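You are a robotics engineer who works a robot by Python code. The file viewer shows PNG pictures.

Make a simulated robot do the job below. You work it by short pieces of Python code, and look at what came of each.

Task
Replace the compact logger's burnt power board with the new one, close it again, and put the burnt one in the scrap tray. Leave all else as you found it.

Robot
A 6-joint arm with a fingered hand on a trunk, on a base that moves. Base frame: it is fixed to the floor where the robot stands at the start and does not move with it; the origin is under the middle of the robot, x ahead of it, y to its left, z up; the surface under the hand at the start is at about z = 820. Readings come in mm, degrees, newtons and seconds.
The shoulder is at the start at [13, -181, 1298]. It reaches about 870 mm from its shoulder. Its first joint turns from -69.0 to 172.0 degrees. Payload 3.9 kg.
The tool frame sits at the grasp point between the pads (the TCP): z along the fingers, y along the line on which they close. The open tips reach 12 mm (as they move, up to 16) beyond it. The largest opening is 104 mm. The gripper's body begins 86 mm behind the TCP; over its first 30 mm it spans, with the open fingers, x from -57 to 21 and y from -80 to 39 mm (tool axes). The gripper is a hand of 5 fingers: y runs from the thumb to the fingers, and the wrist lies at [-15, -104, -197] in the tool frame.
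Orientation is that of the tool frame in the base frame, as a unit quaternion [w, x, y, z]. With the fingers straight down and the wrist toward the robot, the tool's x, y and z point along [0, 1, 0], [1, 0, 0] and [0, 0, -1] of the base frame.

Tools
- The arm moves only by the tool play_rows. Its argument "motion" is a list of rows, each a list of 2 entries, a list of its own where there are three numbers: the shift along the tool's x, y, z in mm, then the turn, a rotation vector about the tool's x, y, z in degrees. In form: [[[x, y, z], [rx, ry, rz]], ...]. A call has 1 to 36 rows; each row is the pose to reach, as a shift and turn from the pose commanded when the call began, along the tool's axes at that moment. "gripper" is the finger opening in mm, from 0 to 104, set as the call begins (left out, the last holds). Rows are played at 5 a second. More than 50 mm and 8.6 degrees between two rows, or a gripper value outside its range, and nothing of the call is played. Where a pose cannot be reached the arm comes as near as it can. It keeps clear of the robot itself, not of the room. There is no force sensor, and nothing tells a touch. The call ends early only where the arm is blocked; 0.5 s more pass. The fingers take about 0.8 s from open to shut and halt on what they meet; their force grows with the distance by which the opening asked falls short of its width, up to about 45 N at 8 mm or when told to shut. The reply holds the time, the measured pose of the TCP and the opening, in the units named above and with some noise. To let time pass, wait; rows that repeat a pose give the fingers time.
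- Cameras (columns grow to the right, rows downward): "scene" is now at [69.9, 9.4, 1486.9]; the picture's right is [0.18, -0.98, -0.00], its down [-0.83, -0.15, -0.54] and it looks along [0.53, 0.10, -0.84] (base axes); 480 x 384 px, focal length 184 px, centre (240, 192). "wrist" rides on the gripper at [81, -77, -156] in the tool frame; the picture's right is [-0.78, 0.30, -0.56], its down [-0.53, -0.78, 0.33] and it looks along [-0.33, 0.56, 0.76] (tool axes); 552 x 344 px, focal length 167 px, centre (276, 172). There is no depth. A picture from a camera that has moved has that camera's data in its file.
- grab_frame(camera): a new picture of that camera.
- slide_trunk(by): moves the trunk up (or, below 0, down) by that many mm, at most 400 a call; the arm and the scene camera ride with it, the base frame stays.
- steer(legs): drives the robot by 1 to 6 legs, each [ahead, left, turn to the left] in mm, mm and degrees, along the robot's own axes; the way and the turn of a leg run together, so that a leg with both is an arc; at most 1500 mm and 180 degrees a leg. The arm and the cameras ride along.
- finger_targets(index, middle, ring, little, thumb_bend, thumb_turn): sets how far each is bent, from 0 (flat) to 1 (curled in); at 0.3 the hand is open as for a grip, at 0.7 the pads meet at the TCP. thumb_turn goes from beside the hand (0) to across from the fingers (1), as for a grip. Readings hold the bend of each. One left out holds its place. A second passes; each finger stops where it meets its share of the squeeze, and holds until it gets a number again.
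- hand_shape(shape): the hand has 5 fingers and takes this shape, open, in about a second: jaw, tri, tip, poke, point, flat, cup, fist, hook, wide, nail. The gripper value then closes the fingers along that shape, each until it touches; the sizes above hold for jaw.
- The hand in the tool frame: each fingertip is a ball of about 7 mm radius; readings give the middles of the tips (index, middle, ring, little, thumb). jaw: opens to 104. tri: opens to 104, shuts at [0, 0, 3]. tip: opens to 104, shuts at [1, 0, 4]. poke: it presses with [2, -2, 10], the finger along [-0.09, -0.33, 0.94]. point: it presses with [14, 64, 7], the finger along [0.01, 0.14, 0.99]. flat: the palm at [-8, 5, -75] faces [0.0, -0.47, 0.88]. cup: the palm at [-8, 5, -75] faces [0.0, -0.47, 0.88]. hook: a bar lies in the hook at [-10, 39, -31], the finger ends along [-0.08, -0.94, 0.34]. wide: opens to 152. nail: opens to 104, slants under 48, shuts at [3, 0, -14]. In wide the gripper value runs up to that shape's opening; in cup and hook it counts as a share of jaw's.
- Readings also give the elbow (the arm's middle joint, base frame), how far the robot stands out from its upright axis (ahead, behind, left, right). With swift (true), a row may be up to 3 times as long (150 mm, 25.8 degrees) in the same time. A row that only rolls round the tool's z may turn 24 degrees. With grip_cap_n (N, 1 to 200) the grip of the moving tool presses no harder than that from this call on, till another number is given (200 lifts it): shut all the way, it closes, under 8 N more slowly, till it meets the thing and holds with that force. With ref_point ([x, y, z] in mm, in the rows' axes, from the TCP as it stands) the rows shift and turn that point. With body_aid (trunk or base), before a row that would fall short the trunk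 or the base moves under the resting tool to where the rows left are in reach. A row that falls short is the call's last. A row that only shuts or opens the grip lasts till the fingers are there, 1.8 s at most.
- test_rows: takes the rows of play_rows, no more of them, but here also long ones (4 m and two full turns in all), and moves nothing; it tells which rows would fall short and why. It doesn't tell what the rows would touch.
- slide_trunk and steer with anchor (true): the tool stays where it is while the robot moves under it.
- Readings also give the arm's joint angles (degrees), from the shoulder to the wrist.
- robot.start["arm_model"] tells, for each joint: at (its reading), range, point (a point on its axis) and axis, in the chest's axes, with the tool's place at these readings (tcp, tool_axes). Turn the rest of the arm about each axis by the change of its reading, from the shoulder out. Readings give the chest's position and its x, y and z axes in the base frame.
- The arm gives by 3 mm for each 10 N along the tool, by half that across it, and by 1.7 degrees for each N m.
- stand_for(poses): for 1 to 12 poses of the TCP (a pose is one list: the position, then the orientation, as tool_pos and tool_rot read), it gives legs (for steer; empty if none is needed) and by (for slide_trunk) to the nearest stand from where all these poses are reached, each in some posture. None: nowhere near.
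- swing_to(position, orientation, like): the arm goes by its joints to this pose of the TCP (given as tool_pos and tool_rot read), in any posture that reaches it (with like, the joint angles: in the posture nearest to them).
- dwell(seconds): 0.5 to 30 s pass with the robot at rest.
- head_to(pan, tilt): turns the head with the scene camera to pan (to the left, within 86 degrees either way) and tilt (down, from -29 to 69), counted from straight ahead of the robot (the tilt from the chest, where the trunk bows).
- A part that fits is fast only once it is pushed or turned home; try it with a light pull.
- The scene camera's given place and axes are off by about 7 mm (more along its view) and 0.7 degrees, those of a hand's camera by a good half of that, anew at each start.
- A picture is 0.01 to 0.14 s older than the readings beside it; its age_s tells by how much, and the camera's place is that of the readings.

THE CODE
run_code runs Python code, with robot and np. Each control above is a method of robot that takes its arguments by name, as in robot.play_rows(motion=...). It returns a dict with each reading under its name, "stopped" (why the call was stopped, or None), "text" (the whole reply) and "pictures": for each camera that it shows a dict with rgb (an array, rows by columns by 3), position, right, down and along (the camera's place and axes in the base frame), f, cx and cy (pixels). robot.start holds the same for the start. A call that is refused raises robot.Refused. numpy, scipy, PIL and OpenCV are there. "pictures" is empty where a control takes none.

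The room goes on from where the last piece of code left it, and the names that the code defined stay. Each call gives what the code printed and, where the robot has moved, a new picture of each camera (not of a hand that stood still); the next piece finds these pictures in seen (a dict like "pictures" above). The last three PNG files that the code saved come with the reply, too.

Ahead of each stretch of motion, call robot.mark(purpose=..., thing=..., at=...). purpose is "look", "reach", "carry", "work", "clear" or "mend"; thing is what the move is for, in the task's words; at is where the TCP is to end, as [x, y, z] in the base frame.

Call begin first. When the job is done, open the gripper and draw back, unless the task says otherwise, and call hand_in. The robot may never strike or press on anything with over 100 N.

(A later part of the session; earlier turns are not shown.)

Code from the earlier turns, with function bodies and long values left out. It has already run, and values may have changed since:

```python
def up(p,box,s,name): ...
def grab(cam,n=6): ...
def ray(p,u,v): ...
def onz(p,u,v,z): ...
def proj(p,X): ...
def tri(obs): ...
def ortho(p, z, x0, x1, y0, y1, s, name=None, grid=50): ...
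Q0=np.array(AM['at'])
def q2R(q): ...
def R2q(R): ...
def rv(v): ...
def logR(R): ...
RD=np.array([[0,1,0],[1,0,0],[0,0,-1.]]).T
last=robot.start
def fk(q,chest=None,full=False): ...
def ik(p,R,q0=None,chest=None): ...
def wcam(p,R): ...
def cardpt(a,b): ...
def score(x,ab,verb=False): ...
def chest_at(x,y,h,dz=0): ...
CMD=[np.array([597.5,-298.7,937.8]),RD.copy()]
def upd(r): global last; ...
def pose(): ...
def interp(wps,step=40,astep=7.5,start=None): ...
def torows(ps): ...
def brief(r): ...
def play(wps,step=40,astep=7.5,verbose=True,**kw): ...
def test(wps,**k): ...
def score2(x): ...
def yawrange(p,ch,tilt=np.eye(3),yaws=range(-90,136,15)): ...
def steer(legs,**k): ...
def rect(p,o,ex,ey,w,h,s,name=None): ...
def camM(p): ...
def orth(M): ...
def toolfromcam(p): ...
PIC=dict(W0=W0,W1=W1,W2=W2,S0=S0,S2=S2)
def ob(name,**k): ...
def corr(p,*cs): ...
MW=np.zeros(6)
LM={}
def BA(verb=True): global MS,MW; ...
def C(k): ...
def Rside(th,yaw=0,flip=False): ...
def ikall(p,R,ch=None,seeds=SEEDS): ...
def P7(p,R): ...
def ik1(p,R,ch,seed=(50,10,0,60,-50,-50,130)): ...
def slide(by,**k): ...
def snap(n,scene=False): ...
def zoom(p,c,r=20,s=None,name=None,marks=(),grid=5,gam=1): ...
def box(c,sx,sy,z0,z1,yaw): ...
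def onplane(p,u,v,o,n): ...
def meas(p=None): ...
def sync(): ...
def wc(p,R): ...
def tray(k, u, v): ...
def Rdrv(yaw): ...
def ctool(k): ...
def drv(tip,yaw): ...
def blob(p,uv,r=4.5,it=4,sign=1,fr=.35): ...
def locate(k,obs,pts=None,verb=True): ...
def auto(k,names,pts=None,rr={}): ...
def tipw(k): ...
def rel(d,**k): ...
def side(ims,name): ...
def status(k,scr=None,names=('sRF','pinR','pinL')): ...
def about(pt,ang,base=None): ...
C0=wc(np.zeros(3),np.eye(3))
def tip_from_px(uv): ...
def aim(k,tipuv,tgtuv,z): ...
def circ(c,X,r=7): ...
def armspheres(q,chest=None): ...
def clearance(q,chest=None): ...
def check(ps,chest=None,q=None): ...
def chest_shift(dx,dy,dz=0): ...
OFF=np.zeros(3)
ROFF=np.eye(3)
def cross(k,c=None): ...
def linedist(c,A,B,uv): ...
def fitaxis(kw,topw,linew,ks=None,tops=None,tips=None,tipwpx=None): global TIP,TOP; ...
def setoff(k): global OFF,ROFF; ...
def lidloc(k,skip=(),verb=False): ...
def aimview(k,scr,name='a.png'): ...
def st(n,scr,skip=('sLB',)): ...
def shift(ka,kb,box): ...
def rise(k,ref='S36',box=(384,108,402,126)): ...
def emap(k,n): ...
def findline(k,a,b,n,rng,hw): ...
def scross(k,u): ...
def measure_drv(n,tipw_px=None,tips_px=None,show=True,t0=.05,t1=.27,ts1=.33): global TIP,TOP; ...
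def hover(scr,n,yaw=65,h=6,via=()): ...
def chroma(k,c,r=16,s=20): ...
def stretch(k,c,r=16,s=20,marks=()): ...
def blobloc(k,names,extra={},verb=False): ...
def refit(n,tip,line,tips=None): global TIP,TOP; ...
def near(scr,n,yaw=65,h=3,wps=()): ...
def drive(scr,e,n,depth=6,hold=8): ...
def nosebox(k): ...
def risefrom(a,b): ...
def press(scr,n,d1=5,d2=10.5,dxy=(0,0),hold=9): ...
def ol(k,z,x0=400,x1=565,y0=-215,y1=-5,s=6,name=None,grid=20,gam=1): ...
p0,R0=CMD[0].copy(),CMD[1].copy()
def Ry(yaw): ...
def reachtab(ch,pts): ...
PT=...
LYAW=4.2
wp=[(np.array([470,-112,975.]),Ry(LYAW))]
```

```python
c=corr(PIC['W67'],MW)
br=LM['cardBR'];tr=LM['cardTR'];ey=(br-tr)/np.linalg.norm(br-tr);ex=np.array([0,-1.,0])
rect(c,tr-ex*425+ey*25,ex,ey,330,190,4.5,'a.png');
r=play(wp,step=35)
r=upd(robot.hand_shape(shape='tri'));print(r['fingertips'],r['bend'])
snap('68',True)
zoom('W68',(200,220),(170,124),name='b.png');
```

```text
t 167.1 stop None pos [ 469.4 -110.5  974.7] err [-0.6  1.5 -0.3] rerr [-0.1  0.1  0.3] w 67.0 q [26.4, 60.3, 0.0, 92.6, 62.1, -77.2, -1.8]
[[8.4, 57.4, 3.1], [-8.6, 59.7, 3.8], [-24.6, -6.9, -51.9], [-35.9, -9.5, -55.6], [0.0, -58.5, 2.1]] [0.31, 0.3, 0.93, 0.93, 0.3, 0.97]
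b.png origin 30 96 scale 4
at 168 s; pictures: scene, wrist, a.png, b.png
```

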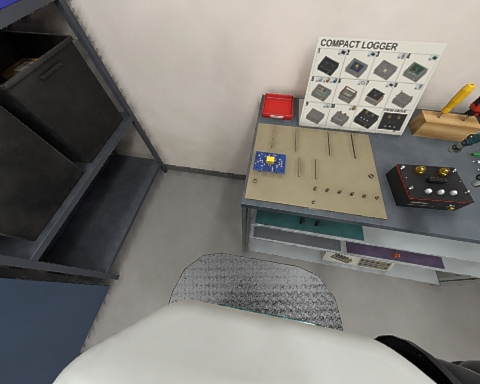

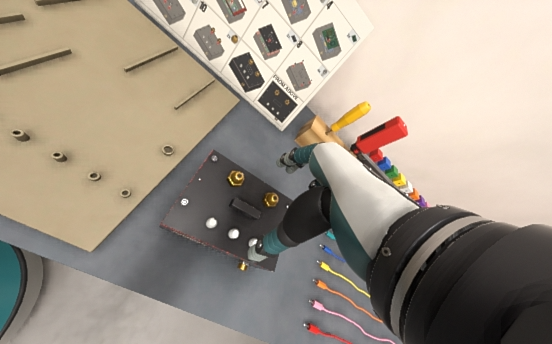

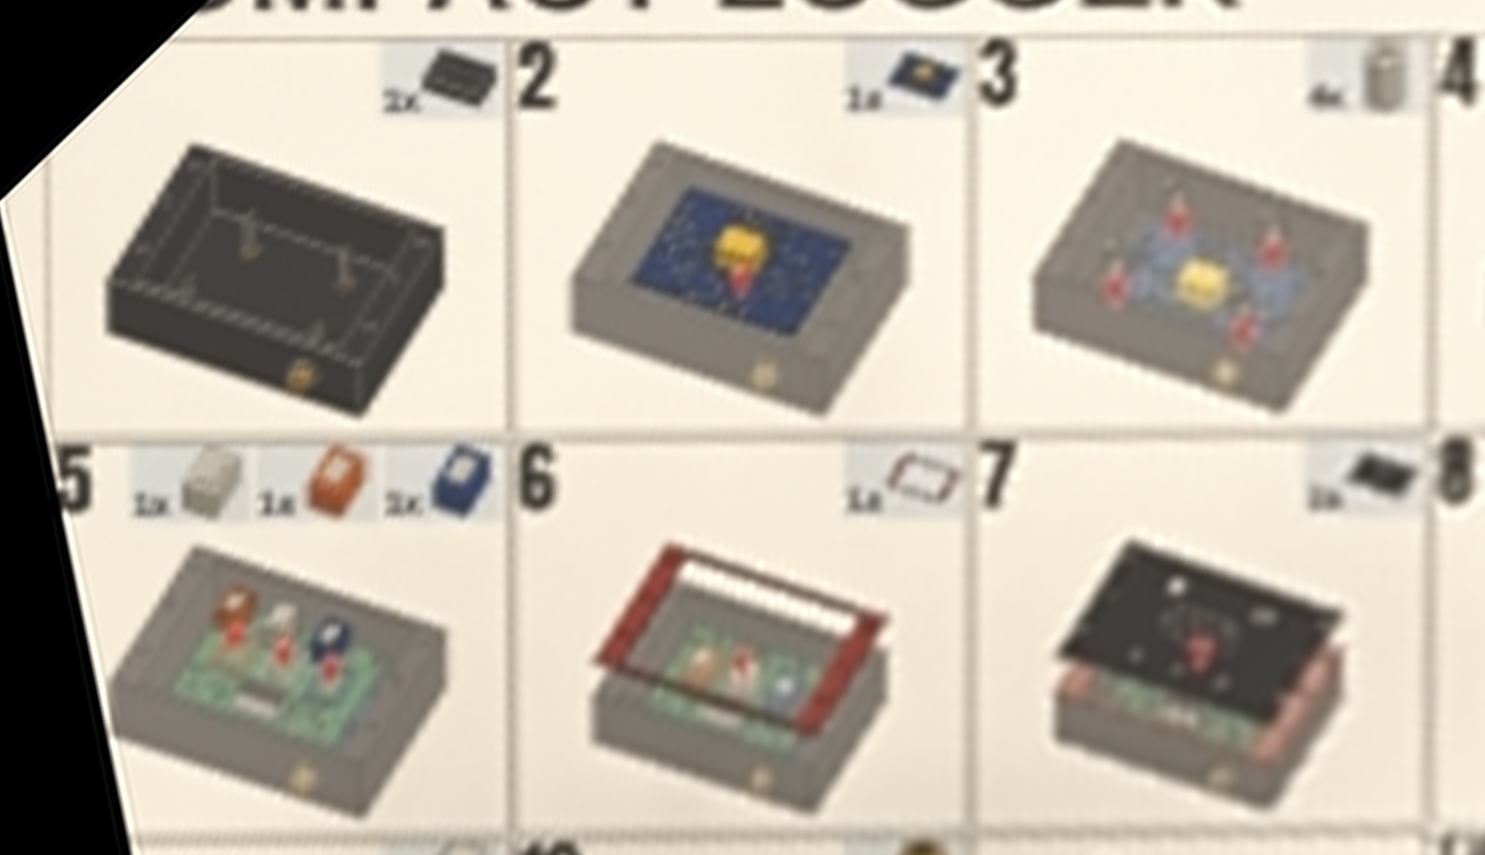

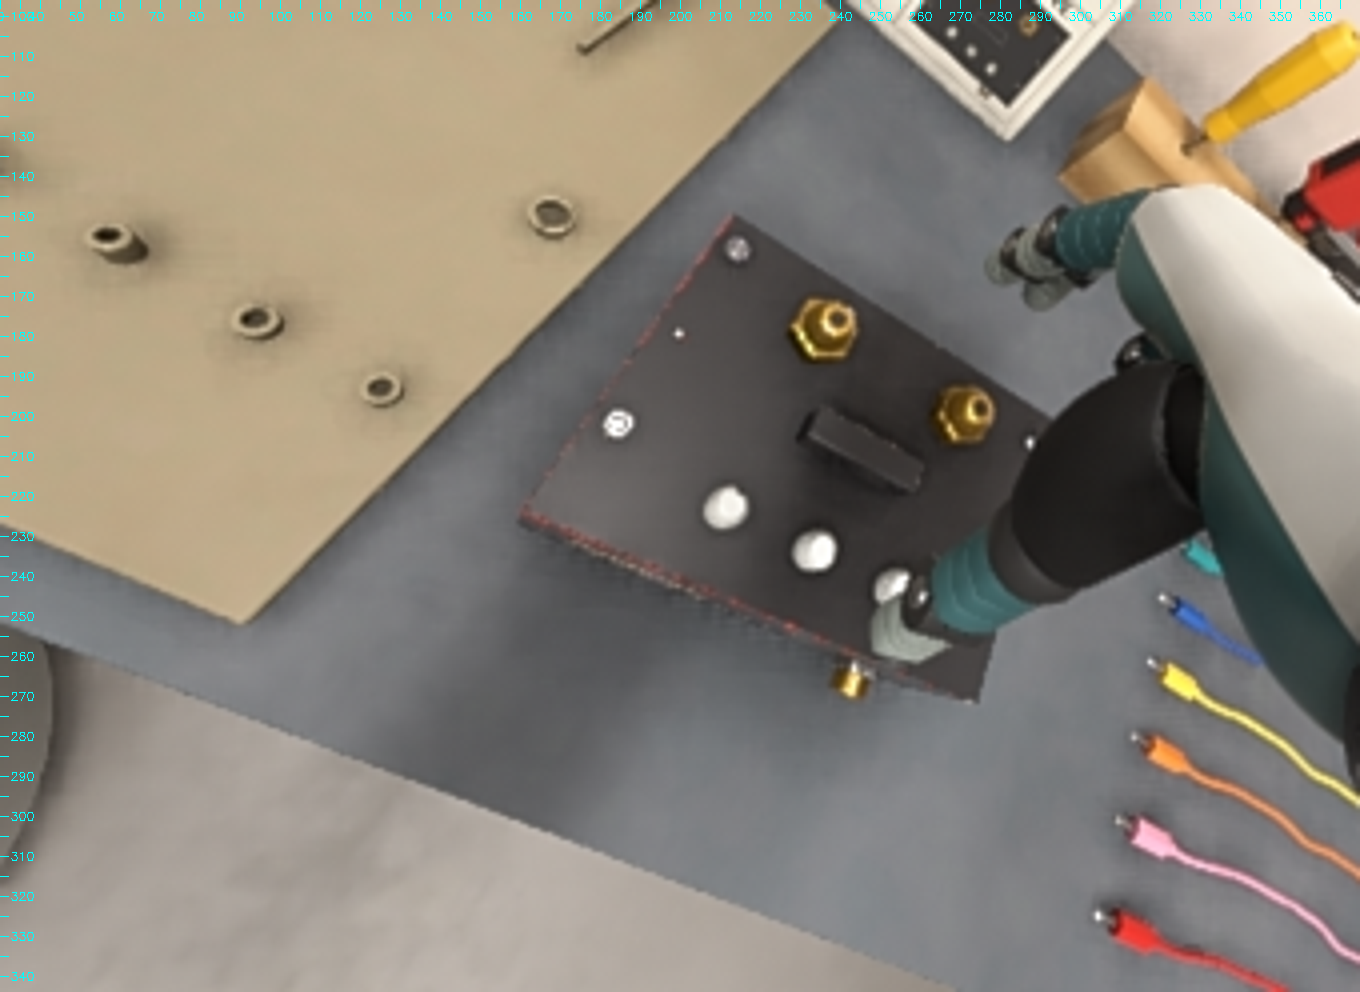

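```python
c=corr(PIC['W68'],MW)
LM['cLF']=np.array([404.5,-26,881]);LM['cRF']=np.array([417.7,-205,881.])
locate('W68',dict(pinL=blob(PIC['W68'],(199.5,179),r=2.6),gL=(239.5,175.2),gR=(275.1,197.9),cLB=(213.2,149.3),ringL1=(168,149.6)))
print(onz(C('W68'),160.5,223.8,881),onz(C('W68'),274.6,271,881),[onz(C('W68'),*u,896.5) for u in[(236.5,197.3),(232,204.3),(261.3,211.8),(257.5,219)]])
setoff('W68')
def T(p,R): return (np.asarray(p,float)-OFF,ROFF.T@R)
g=T([475.7,-110,895],Ry(LYAW))
r=play([(g[0]+[0,0,30],g[1],30),(*g,12)],gripper=25);print(r['fingertips'])
snap('69');zoom('W69',(270,200),(60,48),name='a.png',gam=.7);
```

```text
W68 corr [ 0.03 -0.83 -0.25  0.03 -0.02 -0.01] {'pinL': [0.0, -0.4], 'gL': [-0.1, 0.4], 'gR': [0.0, -0.1], 'cLB': [0.2, -0.4], 'ringL1': [-0.2, 0.4]}
[403.53 -25.4  881.  ] [ 419.12 -204.62  881.  ] [array([479.97, -86.72, 896.5 ]), array([467.03, -86.3 , 896.5 ]), array([ 482.88, -134.18,  896.5 ]), array([ 469.43, -133.46,  896.5 ])]
OFF [-0.05  0.71  0.57] [-0.1  -0.11  0.18]
t 169.7 stop None pos [ 475.2 -109.5  894.1] err [-0.5  1.2 -0.3] rerr [-0.   0.1  0.3] w 23.4 q [22.3, 53.3, 0.0, 87.3, 56.5, -70.6, -6.3]
[[7.9, 13.4, 2.6], [-9.0, 13.4, 2.1], [-24.7, -7.4, -55.8], [-36.6, -7.2, -62.2], [1.1, -12.6, 0.7]]
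a.png origin 210 152 scale 10
at 170 s; pictures: scene, wrist, a.png
```

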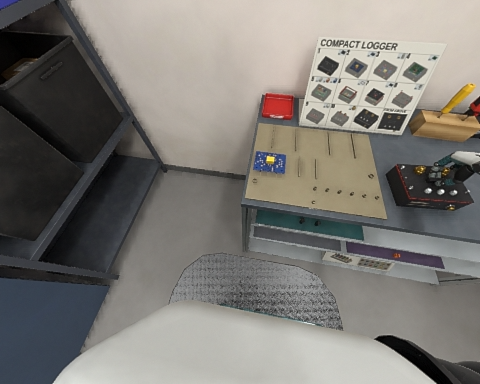

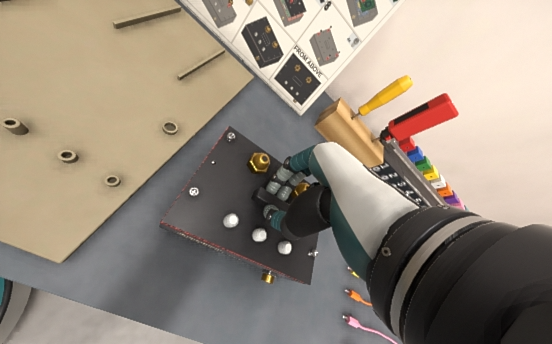

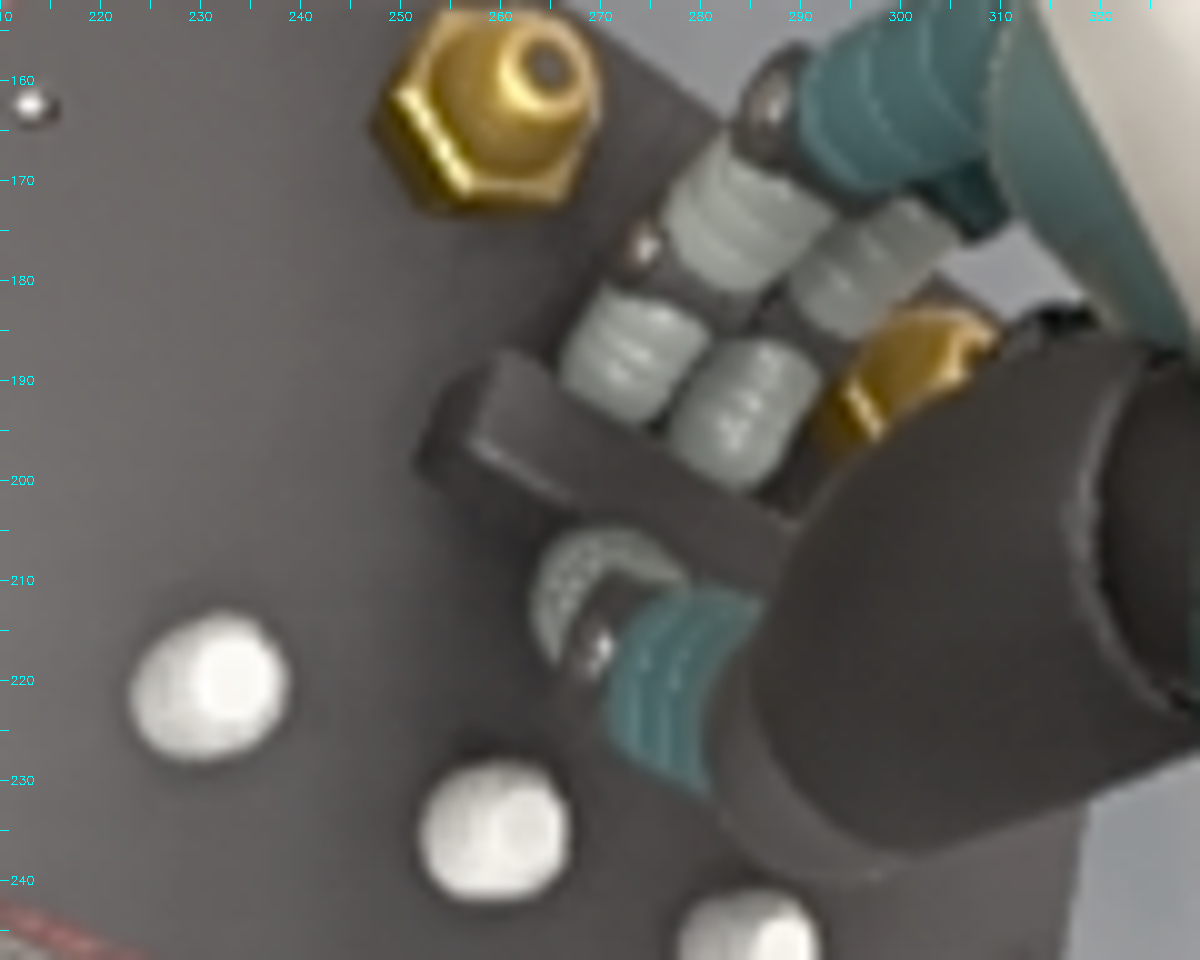

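```python
print(last['bend'],last['width'],last['fingertips'])
locate('W69',dict(pinL=blob(PIC['W69'],(213,162.5),r=2.6),gL=(264.6,158.5),ringL1=blob(PIC['W69'],(170.5,128),r=4.5,sign=-1)))
print(ctool('W69')[0],[onz(C('W69'),*u,896.5) for u in[(260.3,186.8),(256.3,196.2)]],onz(C('W69'),251.5,198.5,881))
zoom('W69',(275,200),(35,28),name='a.png',gam=.7,marks=[circ(C0,np.array(X)) for X in np.array(last['fingertips'])[[0,1,4]]]);
```

```text
[0.67, 0.66, 0.96, 0.97, 0.62, 1.0] 23.4 [[7.9, 13.4, 2.6], [-9.0, 13.4, 2.1], [-24.7, -7.4, -55.8], [-36.6, -7.2, -62.2], [1.1, -12.6, 0.7]]
W69 corr [ 0.31 -0.82  0.02 -0.02 -0.03 -0.18] {'pinL': [0.2, -0.6], 'gL': [0.1, -0.1], 'ringL1': [-0.3, 2.0]}
[ 475.43 -109.95  895.17] [array([479.1 , -85.38, 896.5 ]), array([466.59, -86.29, 896.5 ])] [468.11 -87.39 881.  ]
a.png origin 240 172 scale 17
at 170 s; pictures: a.png
```

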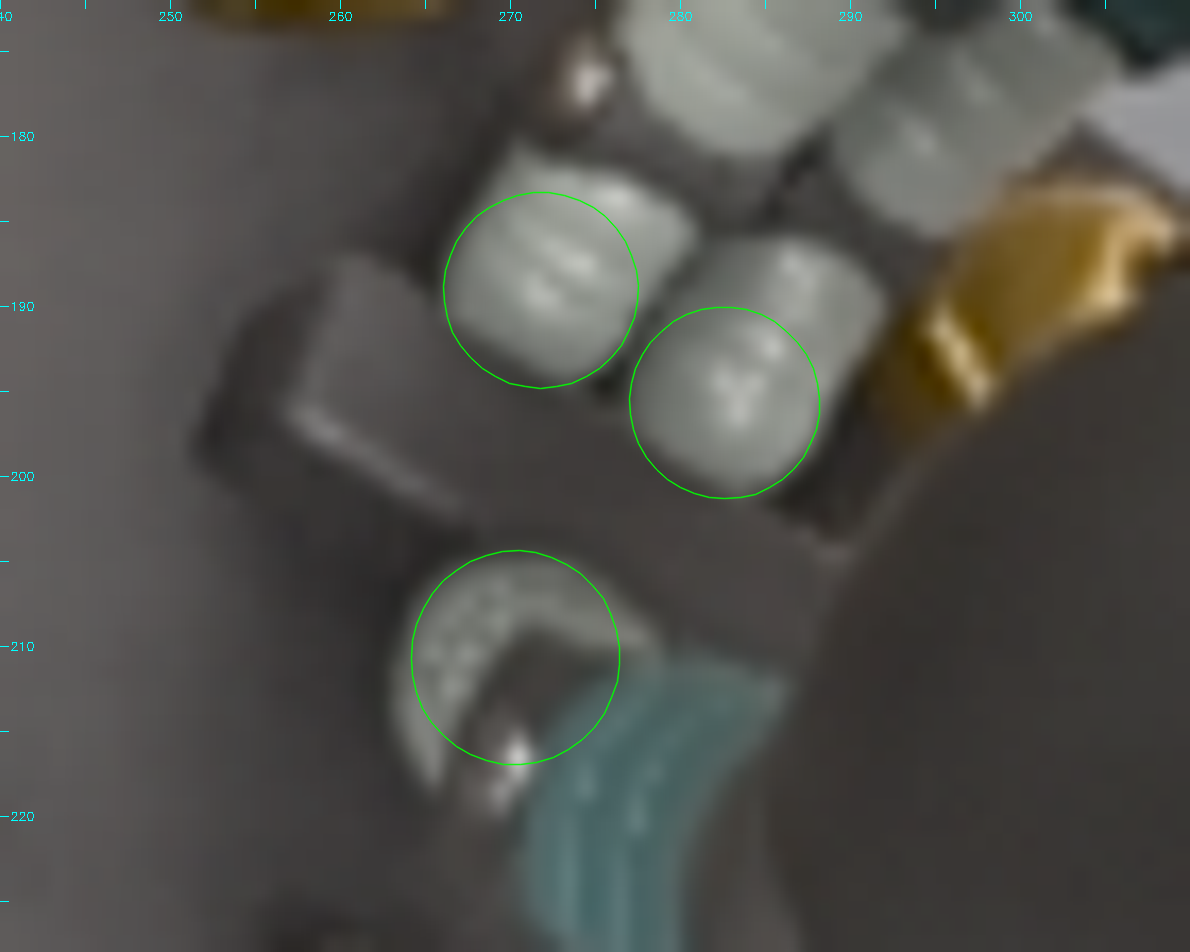

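```python
r=play([(CMD[0]+[-.6,0,0],CMD[1]),(CMD[0]+[-.6,0,-4],CMD[1],2)],gripper=36);print(r['fingertips'],r['bend'])
r=play([(CMD[0],CMD[1])],gripper=0);print(r['fingertips'],r['bend'])
snap('70');zoom('W70',(275,200),(35,28),name='a.png',gam=.7,marks=[circ(C0,np.array(X)) for X in np.array(last['fingertips'])[[0,1,4]]]);
```

```text
t 171.0 stop None pos [ 475.7 -109.5  894.4] err [0.6 1.2 4. ] rerr [-0.  -0.4  0.1] w 36.2 q [22.2, 53.4, 0.0, 87.2, 56.5, -70.1, -6.4]
[[8.2, 24.7, 3.9], [-9.3, 25.1, 4.1], [-24.5, -7.2, -55.3], [-36.4, -8.0, -61.9], [-0.7, -26.2, 3.0]] [0.56, 0.56, 0.95, 0.96, 0.56, 1.0]
t 171.8 stop None pos [ 476.4 -109.6  894.1] err [1.3 1.1 3.7] rerr [-0.  -0.4  0.1] w 21.6 q [22.1, 53.4, 0.0, 87.3, 56.6, -70.1, -6.3]
[[9.6, 18.4, 3.6], [-9.0, 16.4, 4.2], [-24.5, -7.2, -55.3], [-36.4, -8.0, -61.9], [-0.2, -20.3, 2.5]] [0.61, 0.63, 0.95, 0.96, 0.61, 1.0]
a.png origin 240 172 scale 17
at 172 s; pictures: scene, wrist, a.png
```

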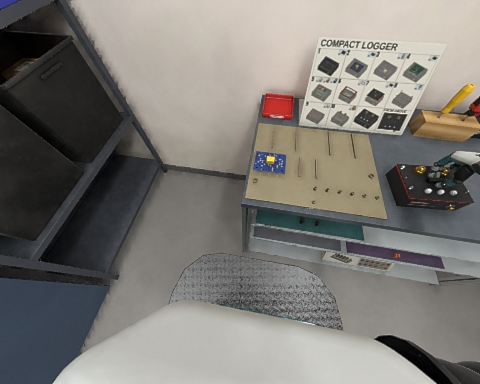

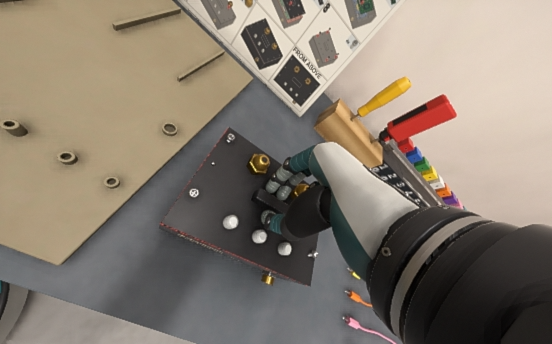

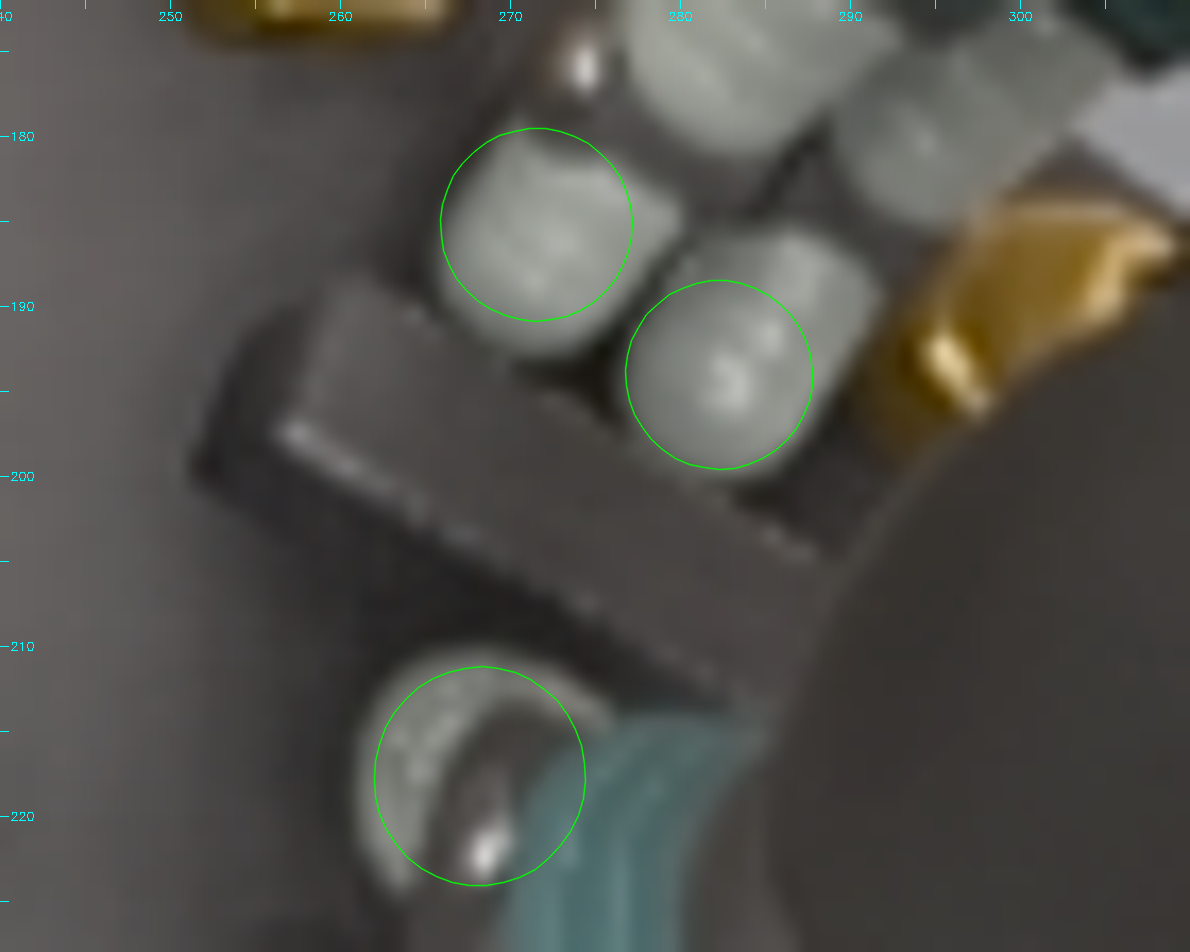

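```python
r=play([(CMD[0]+[0,0,5.5],CMD[1],3),(CMD[0]+[0,0,5.5],CMD[1]),(CMD[0]+[0,0,5.5],CMD[1])],gripper=0);print(r['fingertips'],r['bend'])
snap('71');zoom('W71',(275,200),(35,28),name='a.png',gam=.7,marks=[circ(C0,np.array(X)) for X in np.array(last['fingertips'])[[0,1,4]]]);
```

```text
t 173.2 stop None pos [ 474.2 -109.   895.1] err [-0.9  1.7 -0.8] rerr [0.2 0.1 0. ] w 0.0 q [22.4, 53.5, 0.0, 87.3, 56.8, -70.7, -6.2]
[[2.9, -16.1, -7.7], [-10.5, -17.2, -11.2], [-24.8, -7.2, -62.9], [-36.3, -7.8, -68.5], [-0.1, 32.2, -21.2]] [0.78, 0.79, 1.0, 1.0, 0.95, 1.0]
a.png origin 240 172 scale 17
at 174 s; pictures: scene, wrist, a.png
```

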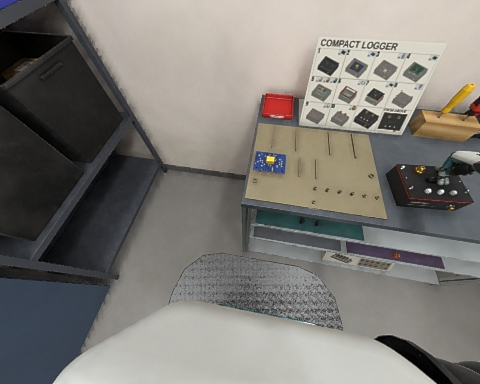

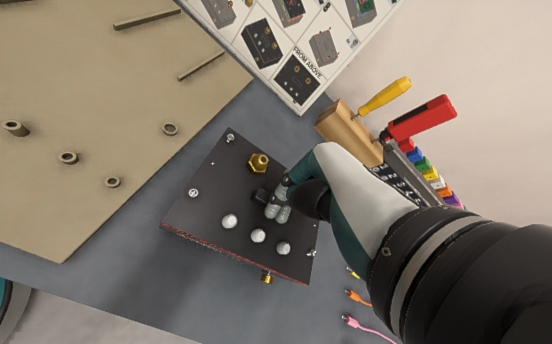

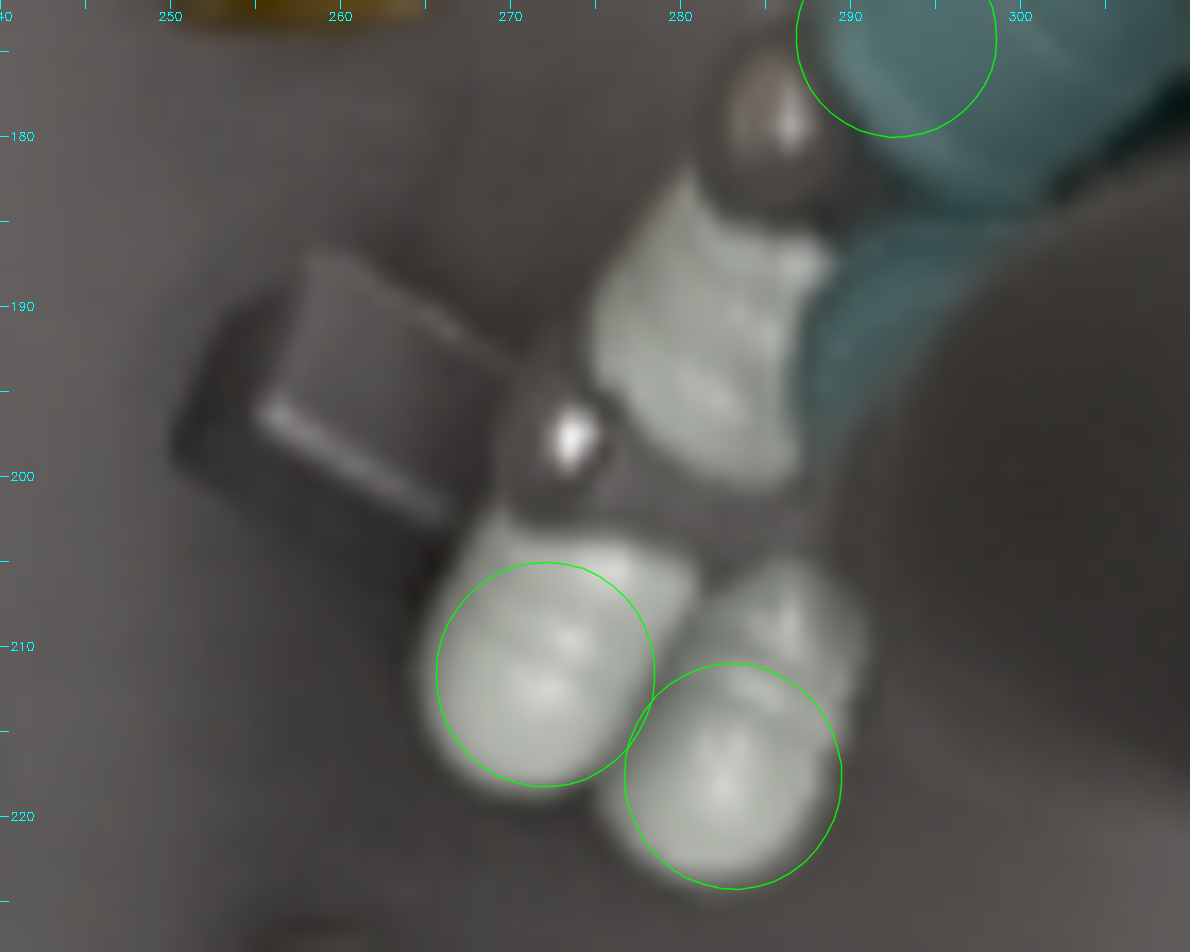

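```python
locate('W71',dict(pinL=blob(PIC['W71'],(212.5,163.5),r=2.6),gL=(263.5,158.5)),verb=True);c=C('W71')
for a,b in[((255.5,196.3),(250.2,199)),((258.5,186.8),(254,189.5))]:
    B=onz(c,*b,881);hs=np.arange(5,20,.25);print(B,hs[np.argmin([np.linalg.norm(proj(c,B+[0,0,h])-a) for h in hs])])
robot.mark(purpose='mend',thing='lid of the compact logger',at=[475,-110,894])
p0=CMD[0].copy();R0=CMD[1].copy()
r=play([(p0+[0,0,20],R0,10)],verbose=False)
r=play([(p0+[0,0,20],R0)]*3+[(p0+[0,0,4],R0,8),(p0+[0,0,-1.2],R0,2.6)],gripper=27);print(r['fingertips'],r['bend'])
snap('72');zoom('W72',(275,200),(35,28),name='a.png',gam=.7,marks=[circ(C0,np.array(X)) for X in np.array(last['fingertips'])[[0,1,4]]]);
```

```text
W71 corr [ 0.24  0.42 -0.37 -0.03  0.    0.05] {'pinL': [-0.1, -0.3], 'gL': [0.1, 0.4]}
[467.54 -87.05 881.  ] 13.75
[480.66 -85.65 881.  ] 12.0
t 181.5 stop None pos [ 475.1 -109.2  896.4] err [-0.   1.5  1.7] rerr [0.1 0.1 0.2] w 27.0 q [22.1, 53.6, 0.0, 87.5, 56.8, -70.4, -6.1]
[[9.4, 20.2, 4.3], [-8.3, 20.6, 3.7], [-25.4, -7.2, -55.3], [-35.8, -8.2, -62.2], [-0.2, -21.3, 3.3]] [0.59, 0.59, 0.95, 0.96, 0.6, 1.0]
a.png origin 240 172 scale 17
at 182 s; pictures: scene, wrist, a.png
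```

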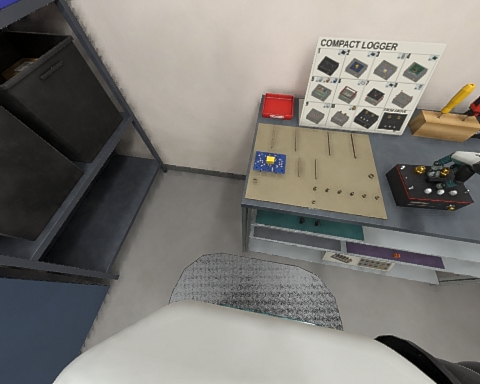

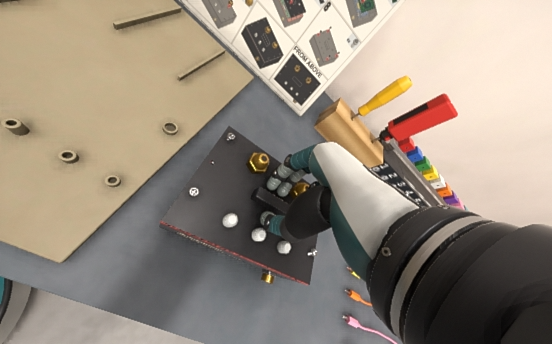

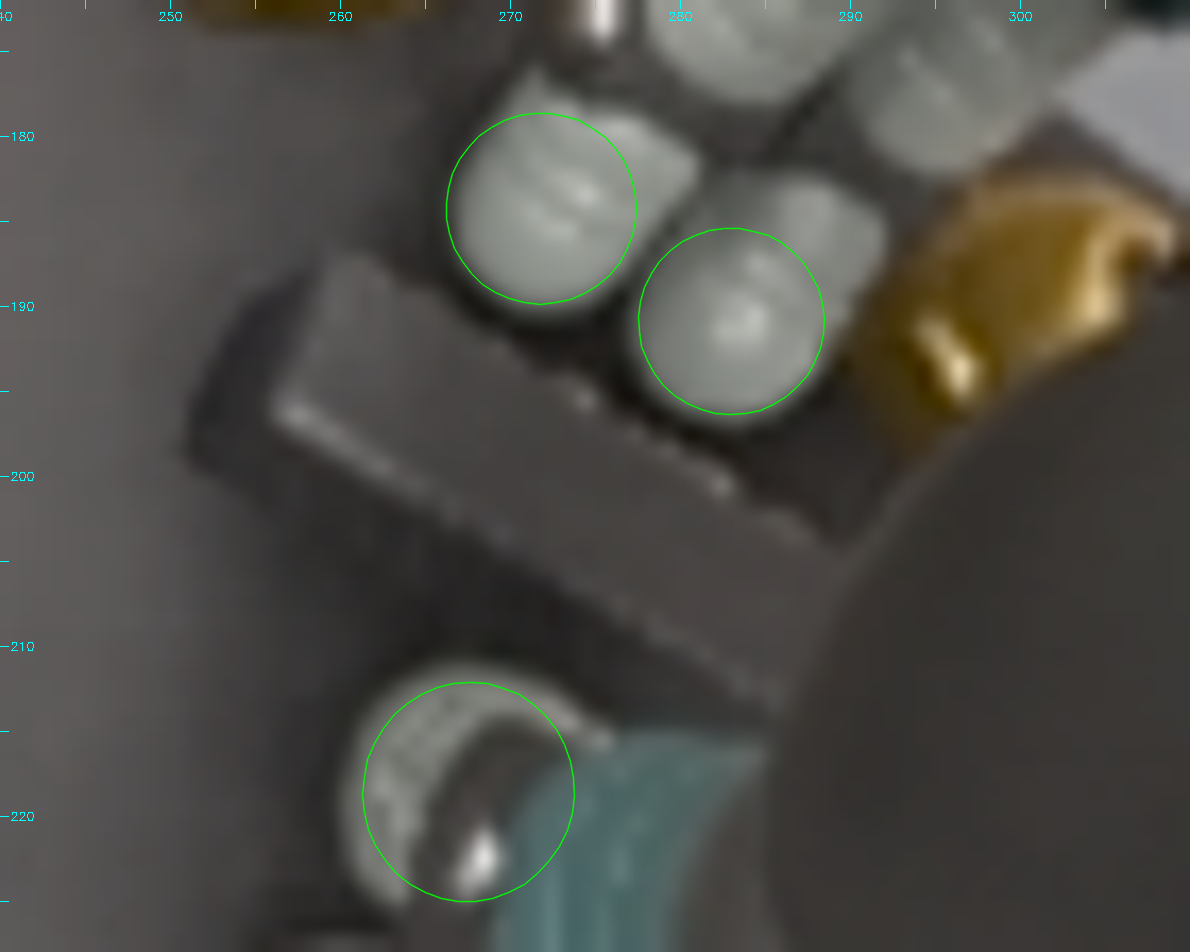

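```python
r=play([(CMD[0],CMD[1])],gripper=0,grip_cap_n=12);print(r['fingertips'],r['bend'])
snap('73');zoom('W73',(275,200),(35,28),name='a.png',gam=.7,marks=[circ(C0,np.array(X)) for X in np.array(last['fingertips'])[[0,1,4]]]);
```

```text
t 182.4 stop None pos [ 475.1 -109.3  896.9] err [-0.   1.4  2.2] rerr [ 0.1 -0.   0.2] w 5.5 q [22.1, 53.6, 0.0, 87.5, 56.8, -70.4, -6.1]
[[9.2, 8.8, 5.0], [-7.6, 11.0, 4.8], [-25.4, -7.2, -55.3], [-35.8, -8.2, -62.2], [-0.3, -14.5, 3.3]] [0.67, 0.67, 0.95, 0.96, 0.66, 1.0]
a.png origin 240 172 scale 17
at 182 s; pictures: scene, wrist, a.png
```

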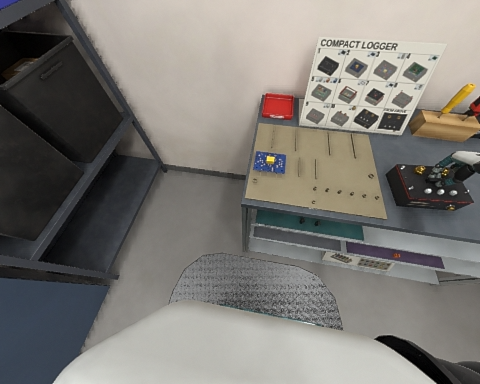

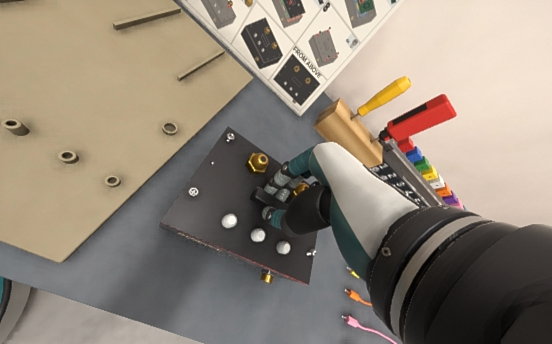

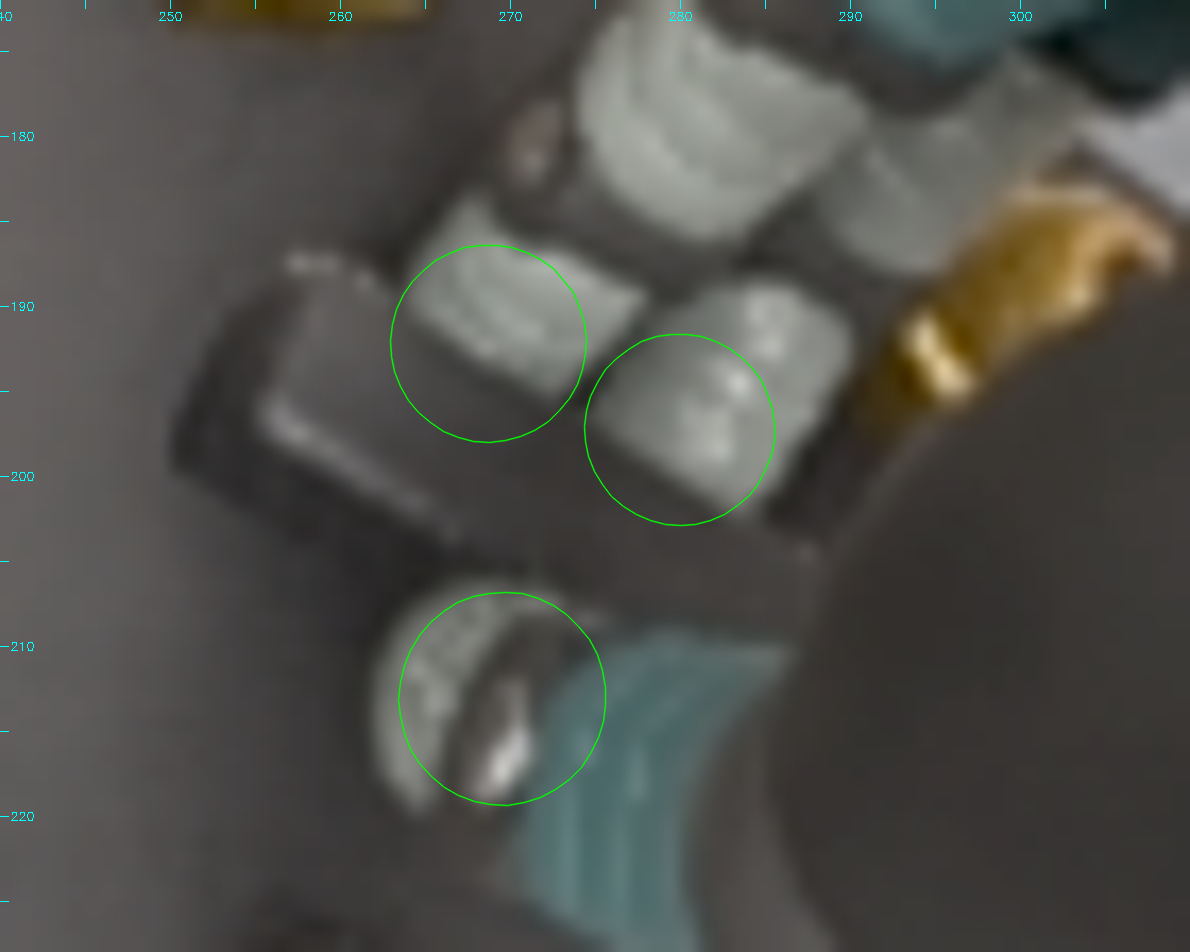

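```python
robot.mark(purpose='carry',thing='lid of the compact logger',at=[660,128,855])
LIDGRASP=(CMD[0].copy(),CMD[1].copy());p0,R0=LIDGRASP
r=play([(p0+[0,0,8],R0,2),(p0+[0,0,20],R0,4)]);print(r['fingertips'],r['bend'])
snap('74',True)
zoom('W74',(250,205),(100,90),name='a.png',gam=.7);side([zoom(k,(432,185),(46,34),s=7) for k in('S68','S74')],'b.png')
```

```text
t 184.4 stop None pos [ 476.6 -110.7  913.8] err [ 1.5  0.  -0.9] rerr [0.1 0.1 0.2] w 0.0 q [23.5, 54.8, 0.0, 88.4, 57.6, -72.4, -5.2]
[[8.2, 2.1, 4.3], [-8.8, 2.3, 2.9], [-24.3, -6.6, -56.0], [-35.7, -7.9, -63.4], [0.2, 0.3, 1.2]] [0.7, 0.71, 0.95, 0.97, 0.7, 1.0]
a.png origin 150 115 scale 5
at 185 s; pictures: scene, wrist, a.png, b.png
```

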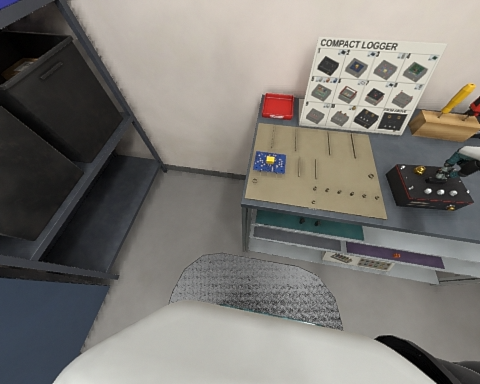

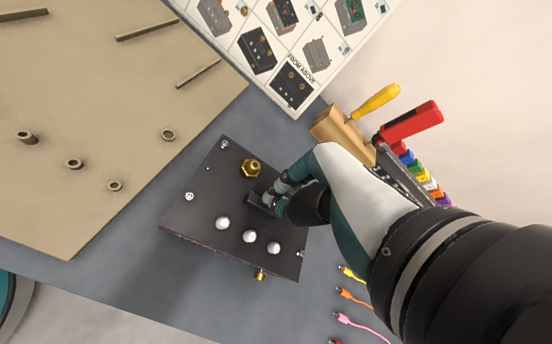

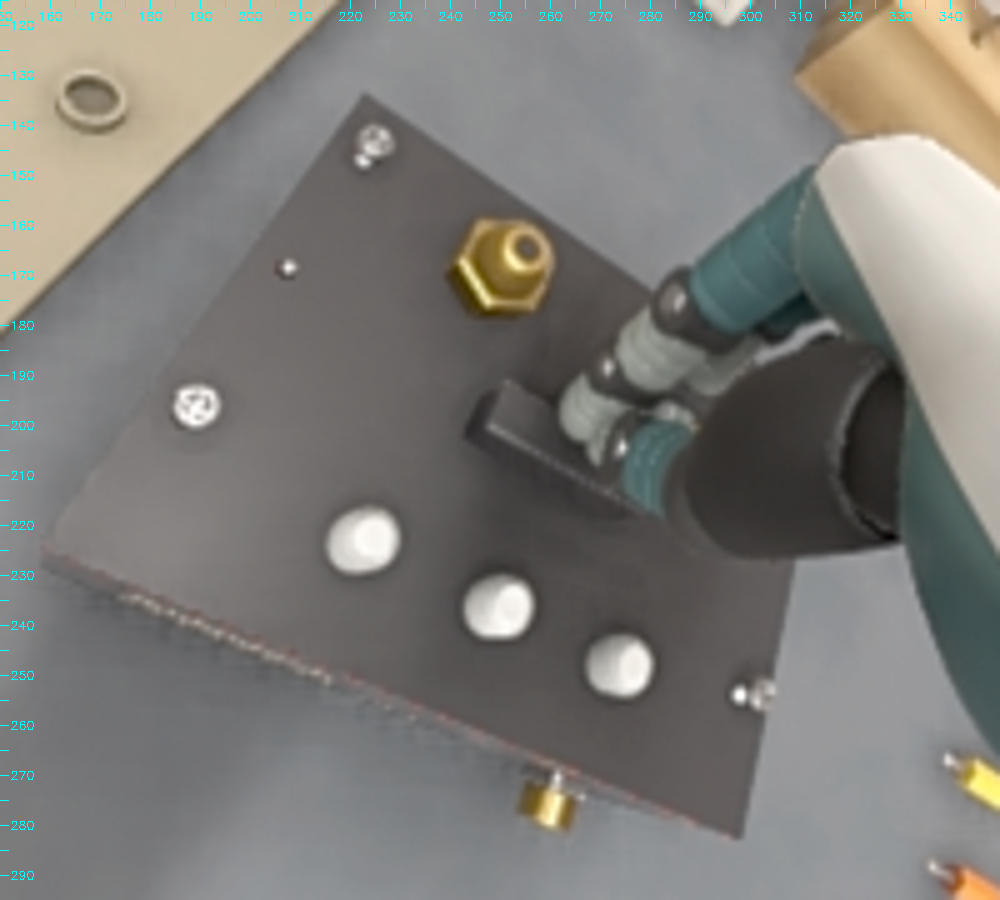

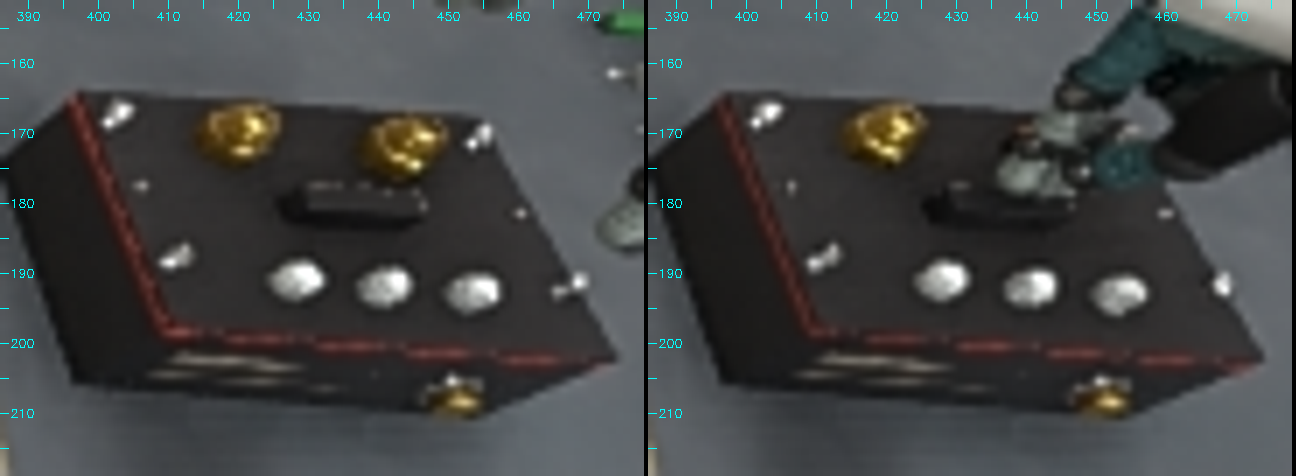

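```python
robot.mark(purpose='mend',thing='lid of the compact logger',at=[475,-110,894])
p0,R0=LIDGRASP;p0=p0+[-1.5,0,-.5]
r=play([(p0+[0,0,20],R0)]*2+[(p0+[0,0,5],R0,8),(p0,R0,2.6)],gripper=27);print(r['fingertips'])
r=play([(p0,R0)],gripper=0,grip_cap_n=12);print(r['fingertips'])
r=play([(p0+[0,0,-1],R0)]*2,grip_cap_n=24);print(r['fingertips'],r['bend'])
snap('75',True);print(toolfromcam(PIC['W75'])[0]-CMD[0])
zoom('W75',(275,200),(35,28),name='a.png',gam=.7,marks=[circ(C0,np.array(X)) for X in np.array(last['fingertips'])[[0,1,4]]]);
```

```text
t 187.0 stop None pos [ 473.8 -111.2  894.4] err [ 0.2 -0.5  0.2] rerr [0.1 0.1 0.2] w 27.2 q [22.0, 53.7, 0.0, 87.2, 56.9, -70.3, -6.4]
[[9.4, 20.2, 4.0], [-7.8, 20.1, 3.8], [-25.6, -6.9, -55.2], [-36.3, -8.1, -61.0], [0.2, -22.3, 3.5]]
t 187.7 stop None pos [ 473.8 -111.2  895.2] err [ 0.2 -0.5  1. ] rerr [0.1 0.2 0.2] w 12.5 q [22.2, 53.7, 0.0, 87.1, 57.0, -70.5, -6.5]
[[8.8, 12.5, 4.2], [-8.1, 13.3, 3.6], [-25.6, -6.9, -55.2], [-36.3, -8.1, -61.0], [-0.2, -15.9, 2.2]]
t 188.7 stop None pos [ 474.7 -109.8  894.6] err [1.1 0.9 1.4] rerr [-0.  -0.   0.2] w 8.2 q [21.8, 53.8, 0.0, 87.4, 57.0, -70.0, -6.3]
[[8.8, 11.0, 3.4], [-9.1, 10.4, 4.0], [-25.2, -6.5, -60.7], [-35.3, -8.5, -66.1], [-0.1, -11.4, 1.7]] [0.67, 0.67, 0.98, 0.99, 0.66, 1.0]
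[-0.14 -0.29  1.74]
a.png origin 240 172 scale 17
at 189 s; pictures: scene, wrist, a.png
```

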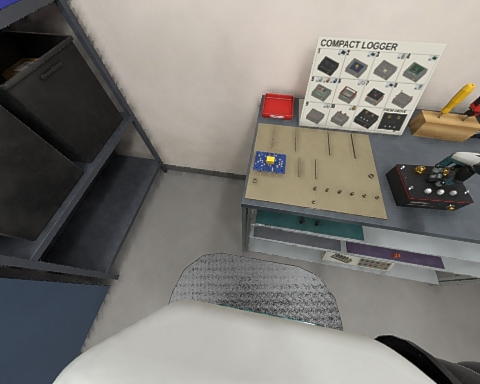

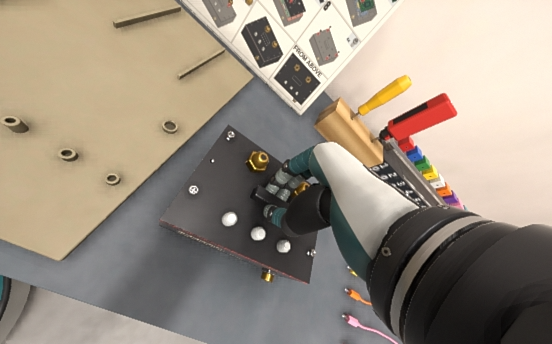

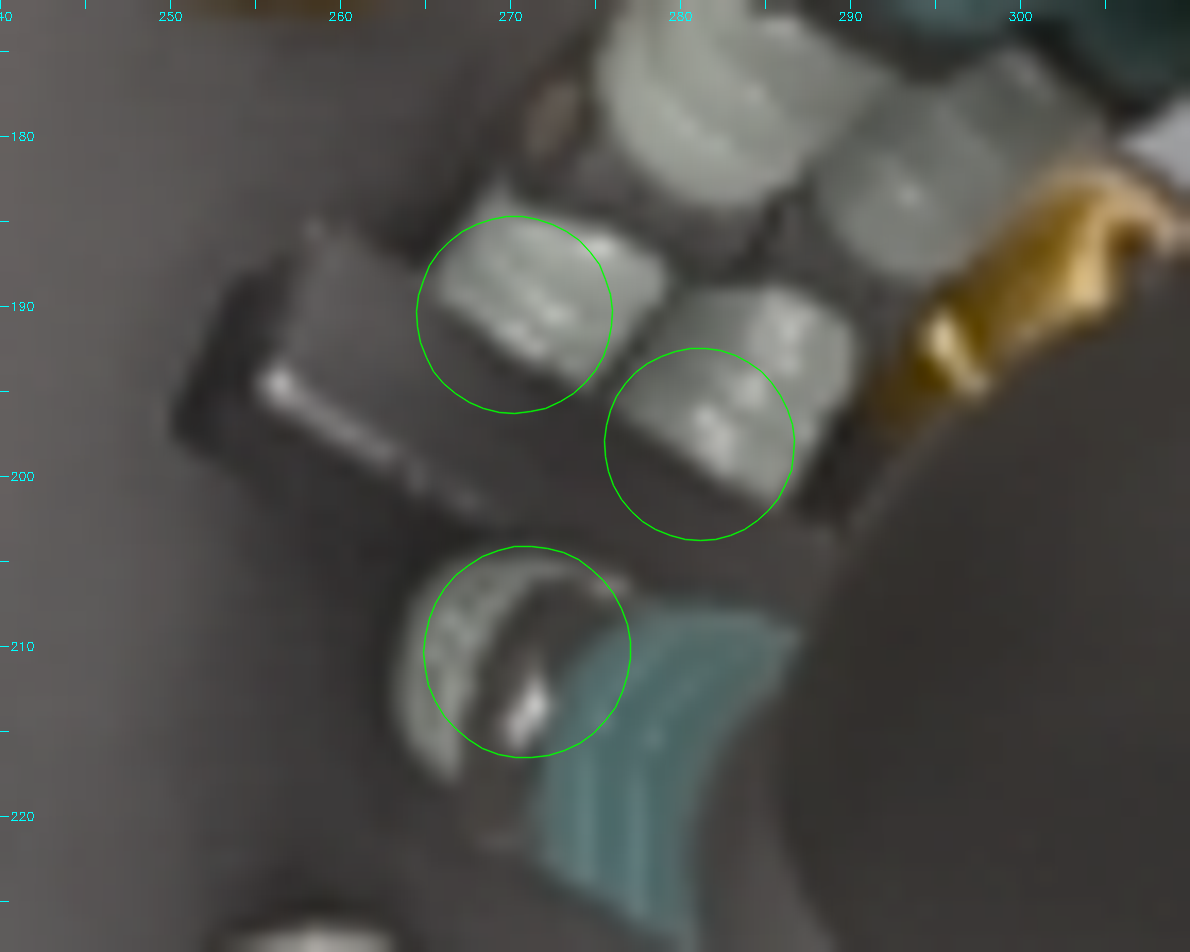

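```python
p0=CMD[0].copy();R0=CMD[1].copy()
for i,h in enumerate((3,5.5,8)):
    r=play([(p0+[0,0,h],R0)],verbose=False);n='76'+str(i);snap(n,True)
    print(h,'z',r['tool_pos'][2],round(toolfromcam(PIC['W'+n])[0][2],1),'cmd',round(CMD[0][2],1),np.array(r['fingertips'])[[0,1,4]].tolist(),'knob',shift('W75','W'+n,(220,208,240,230)),'ring',shift('W75','W'+n,(160,117,180,137)),'sceneLid',shift('S75','S'+n,(423,186,447,196)),'sceneBox',shift('S75','S'+n,(392,195,412,210)))
    if r['width']<3: break
```

```text
3 z 907.3 905.1 cmd 896.2 [[7.1, 4.8, 2.0], [-11.9, 6.9, 3.1], [0.5, -3.0, -1.3]] knob [-3.88  0.82] ring [-2.    3.68] sceneLid [-0.09  0.07] sceneBox [-0.1   0.01]
5.5 z 905.7 905.1 cmd 898.7 [[7.7, -3.9, -0.5], [-10.0, -8.3, -4.9], [0.8, 19.6, -11.8]] knob [-5.43  0.56] ring [-3.    3.34] sceneLid [-0.25 -0.19] sceneBox [-0.11 -0.07]
at 192 s; pictures: scene, wrist
```

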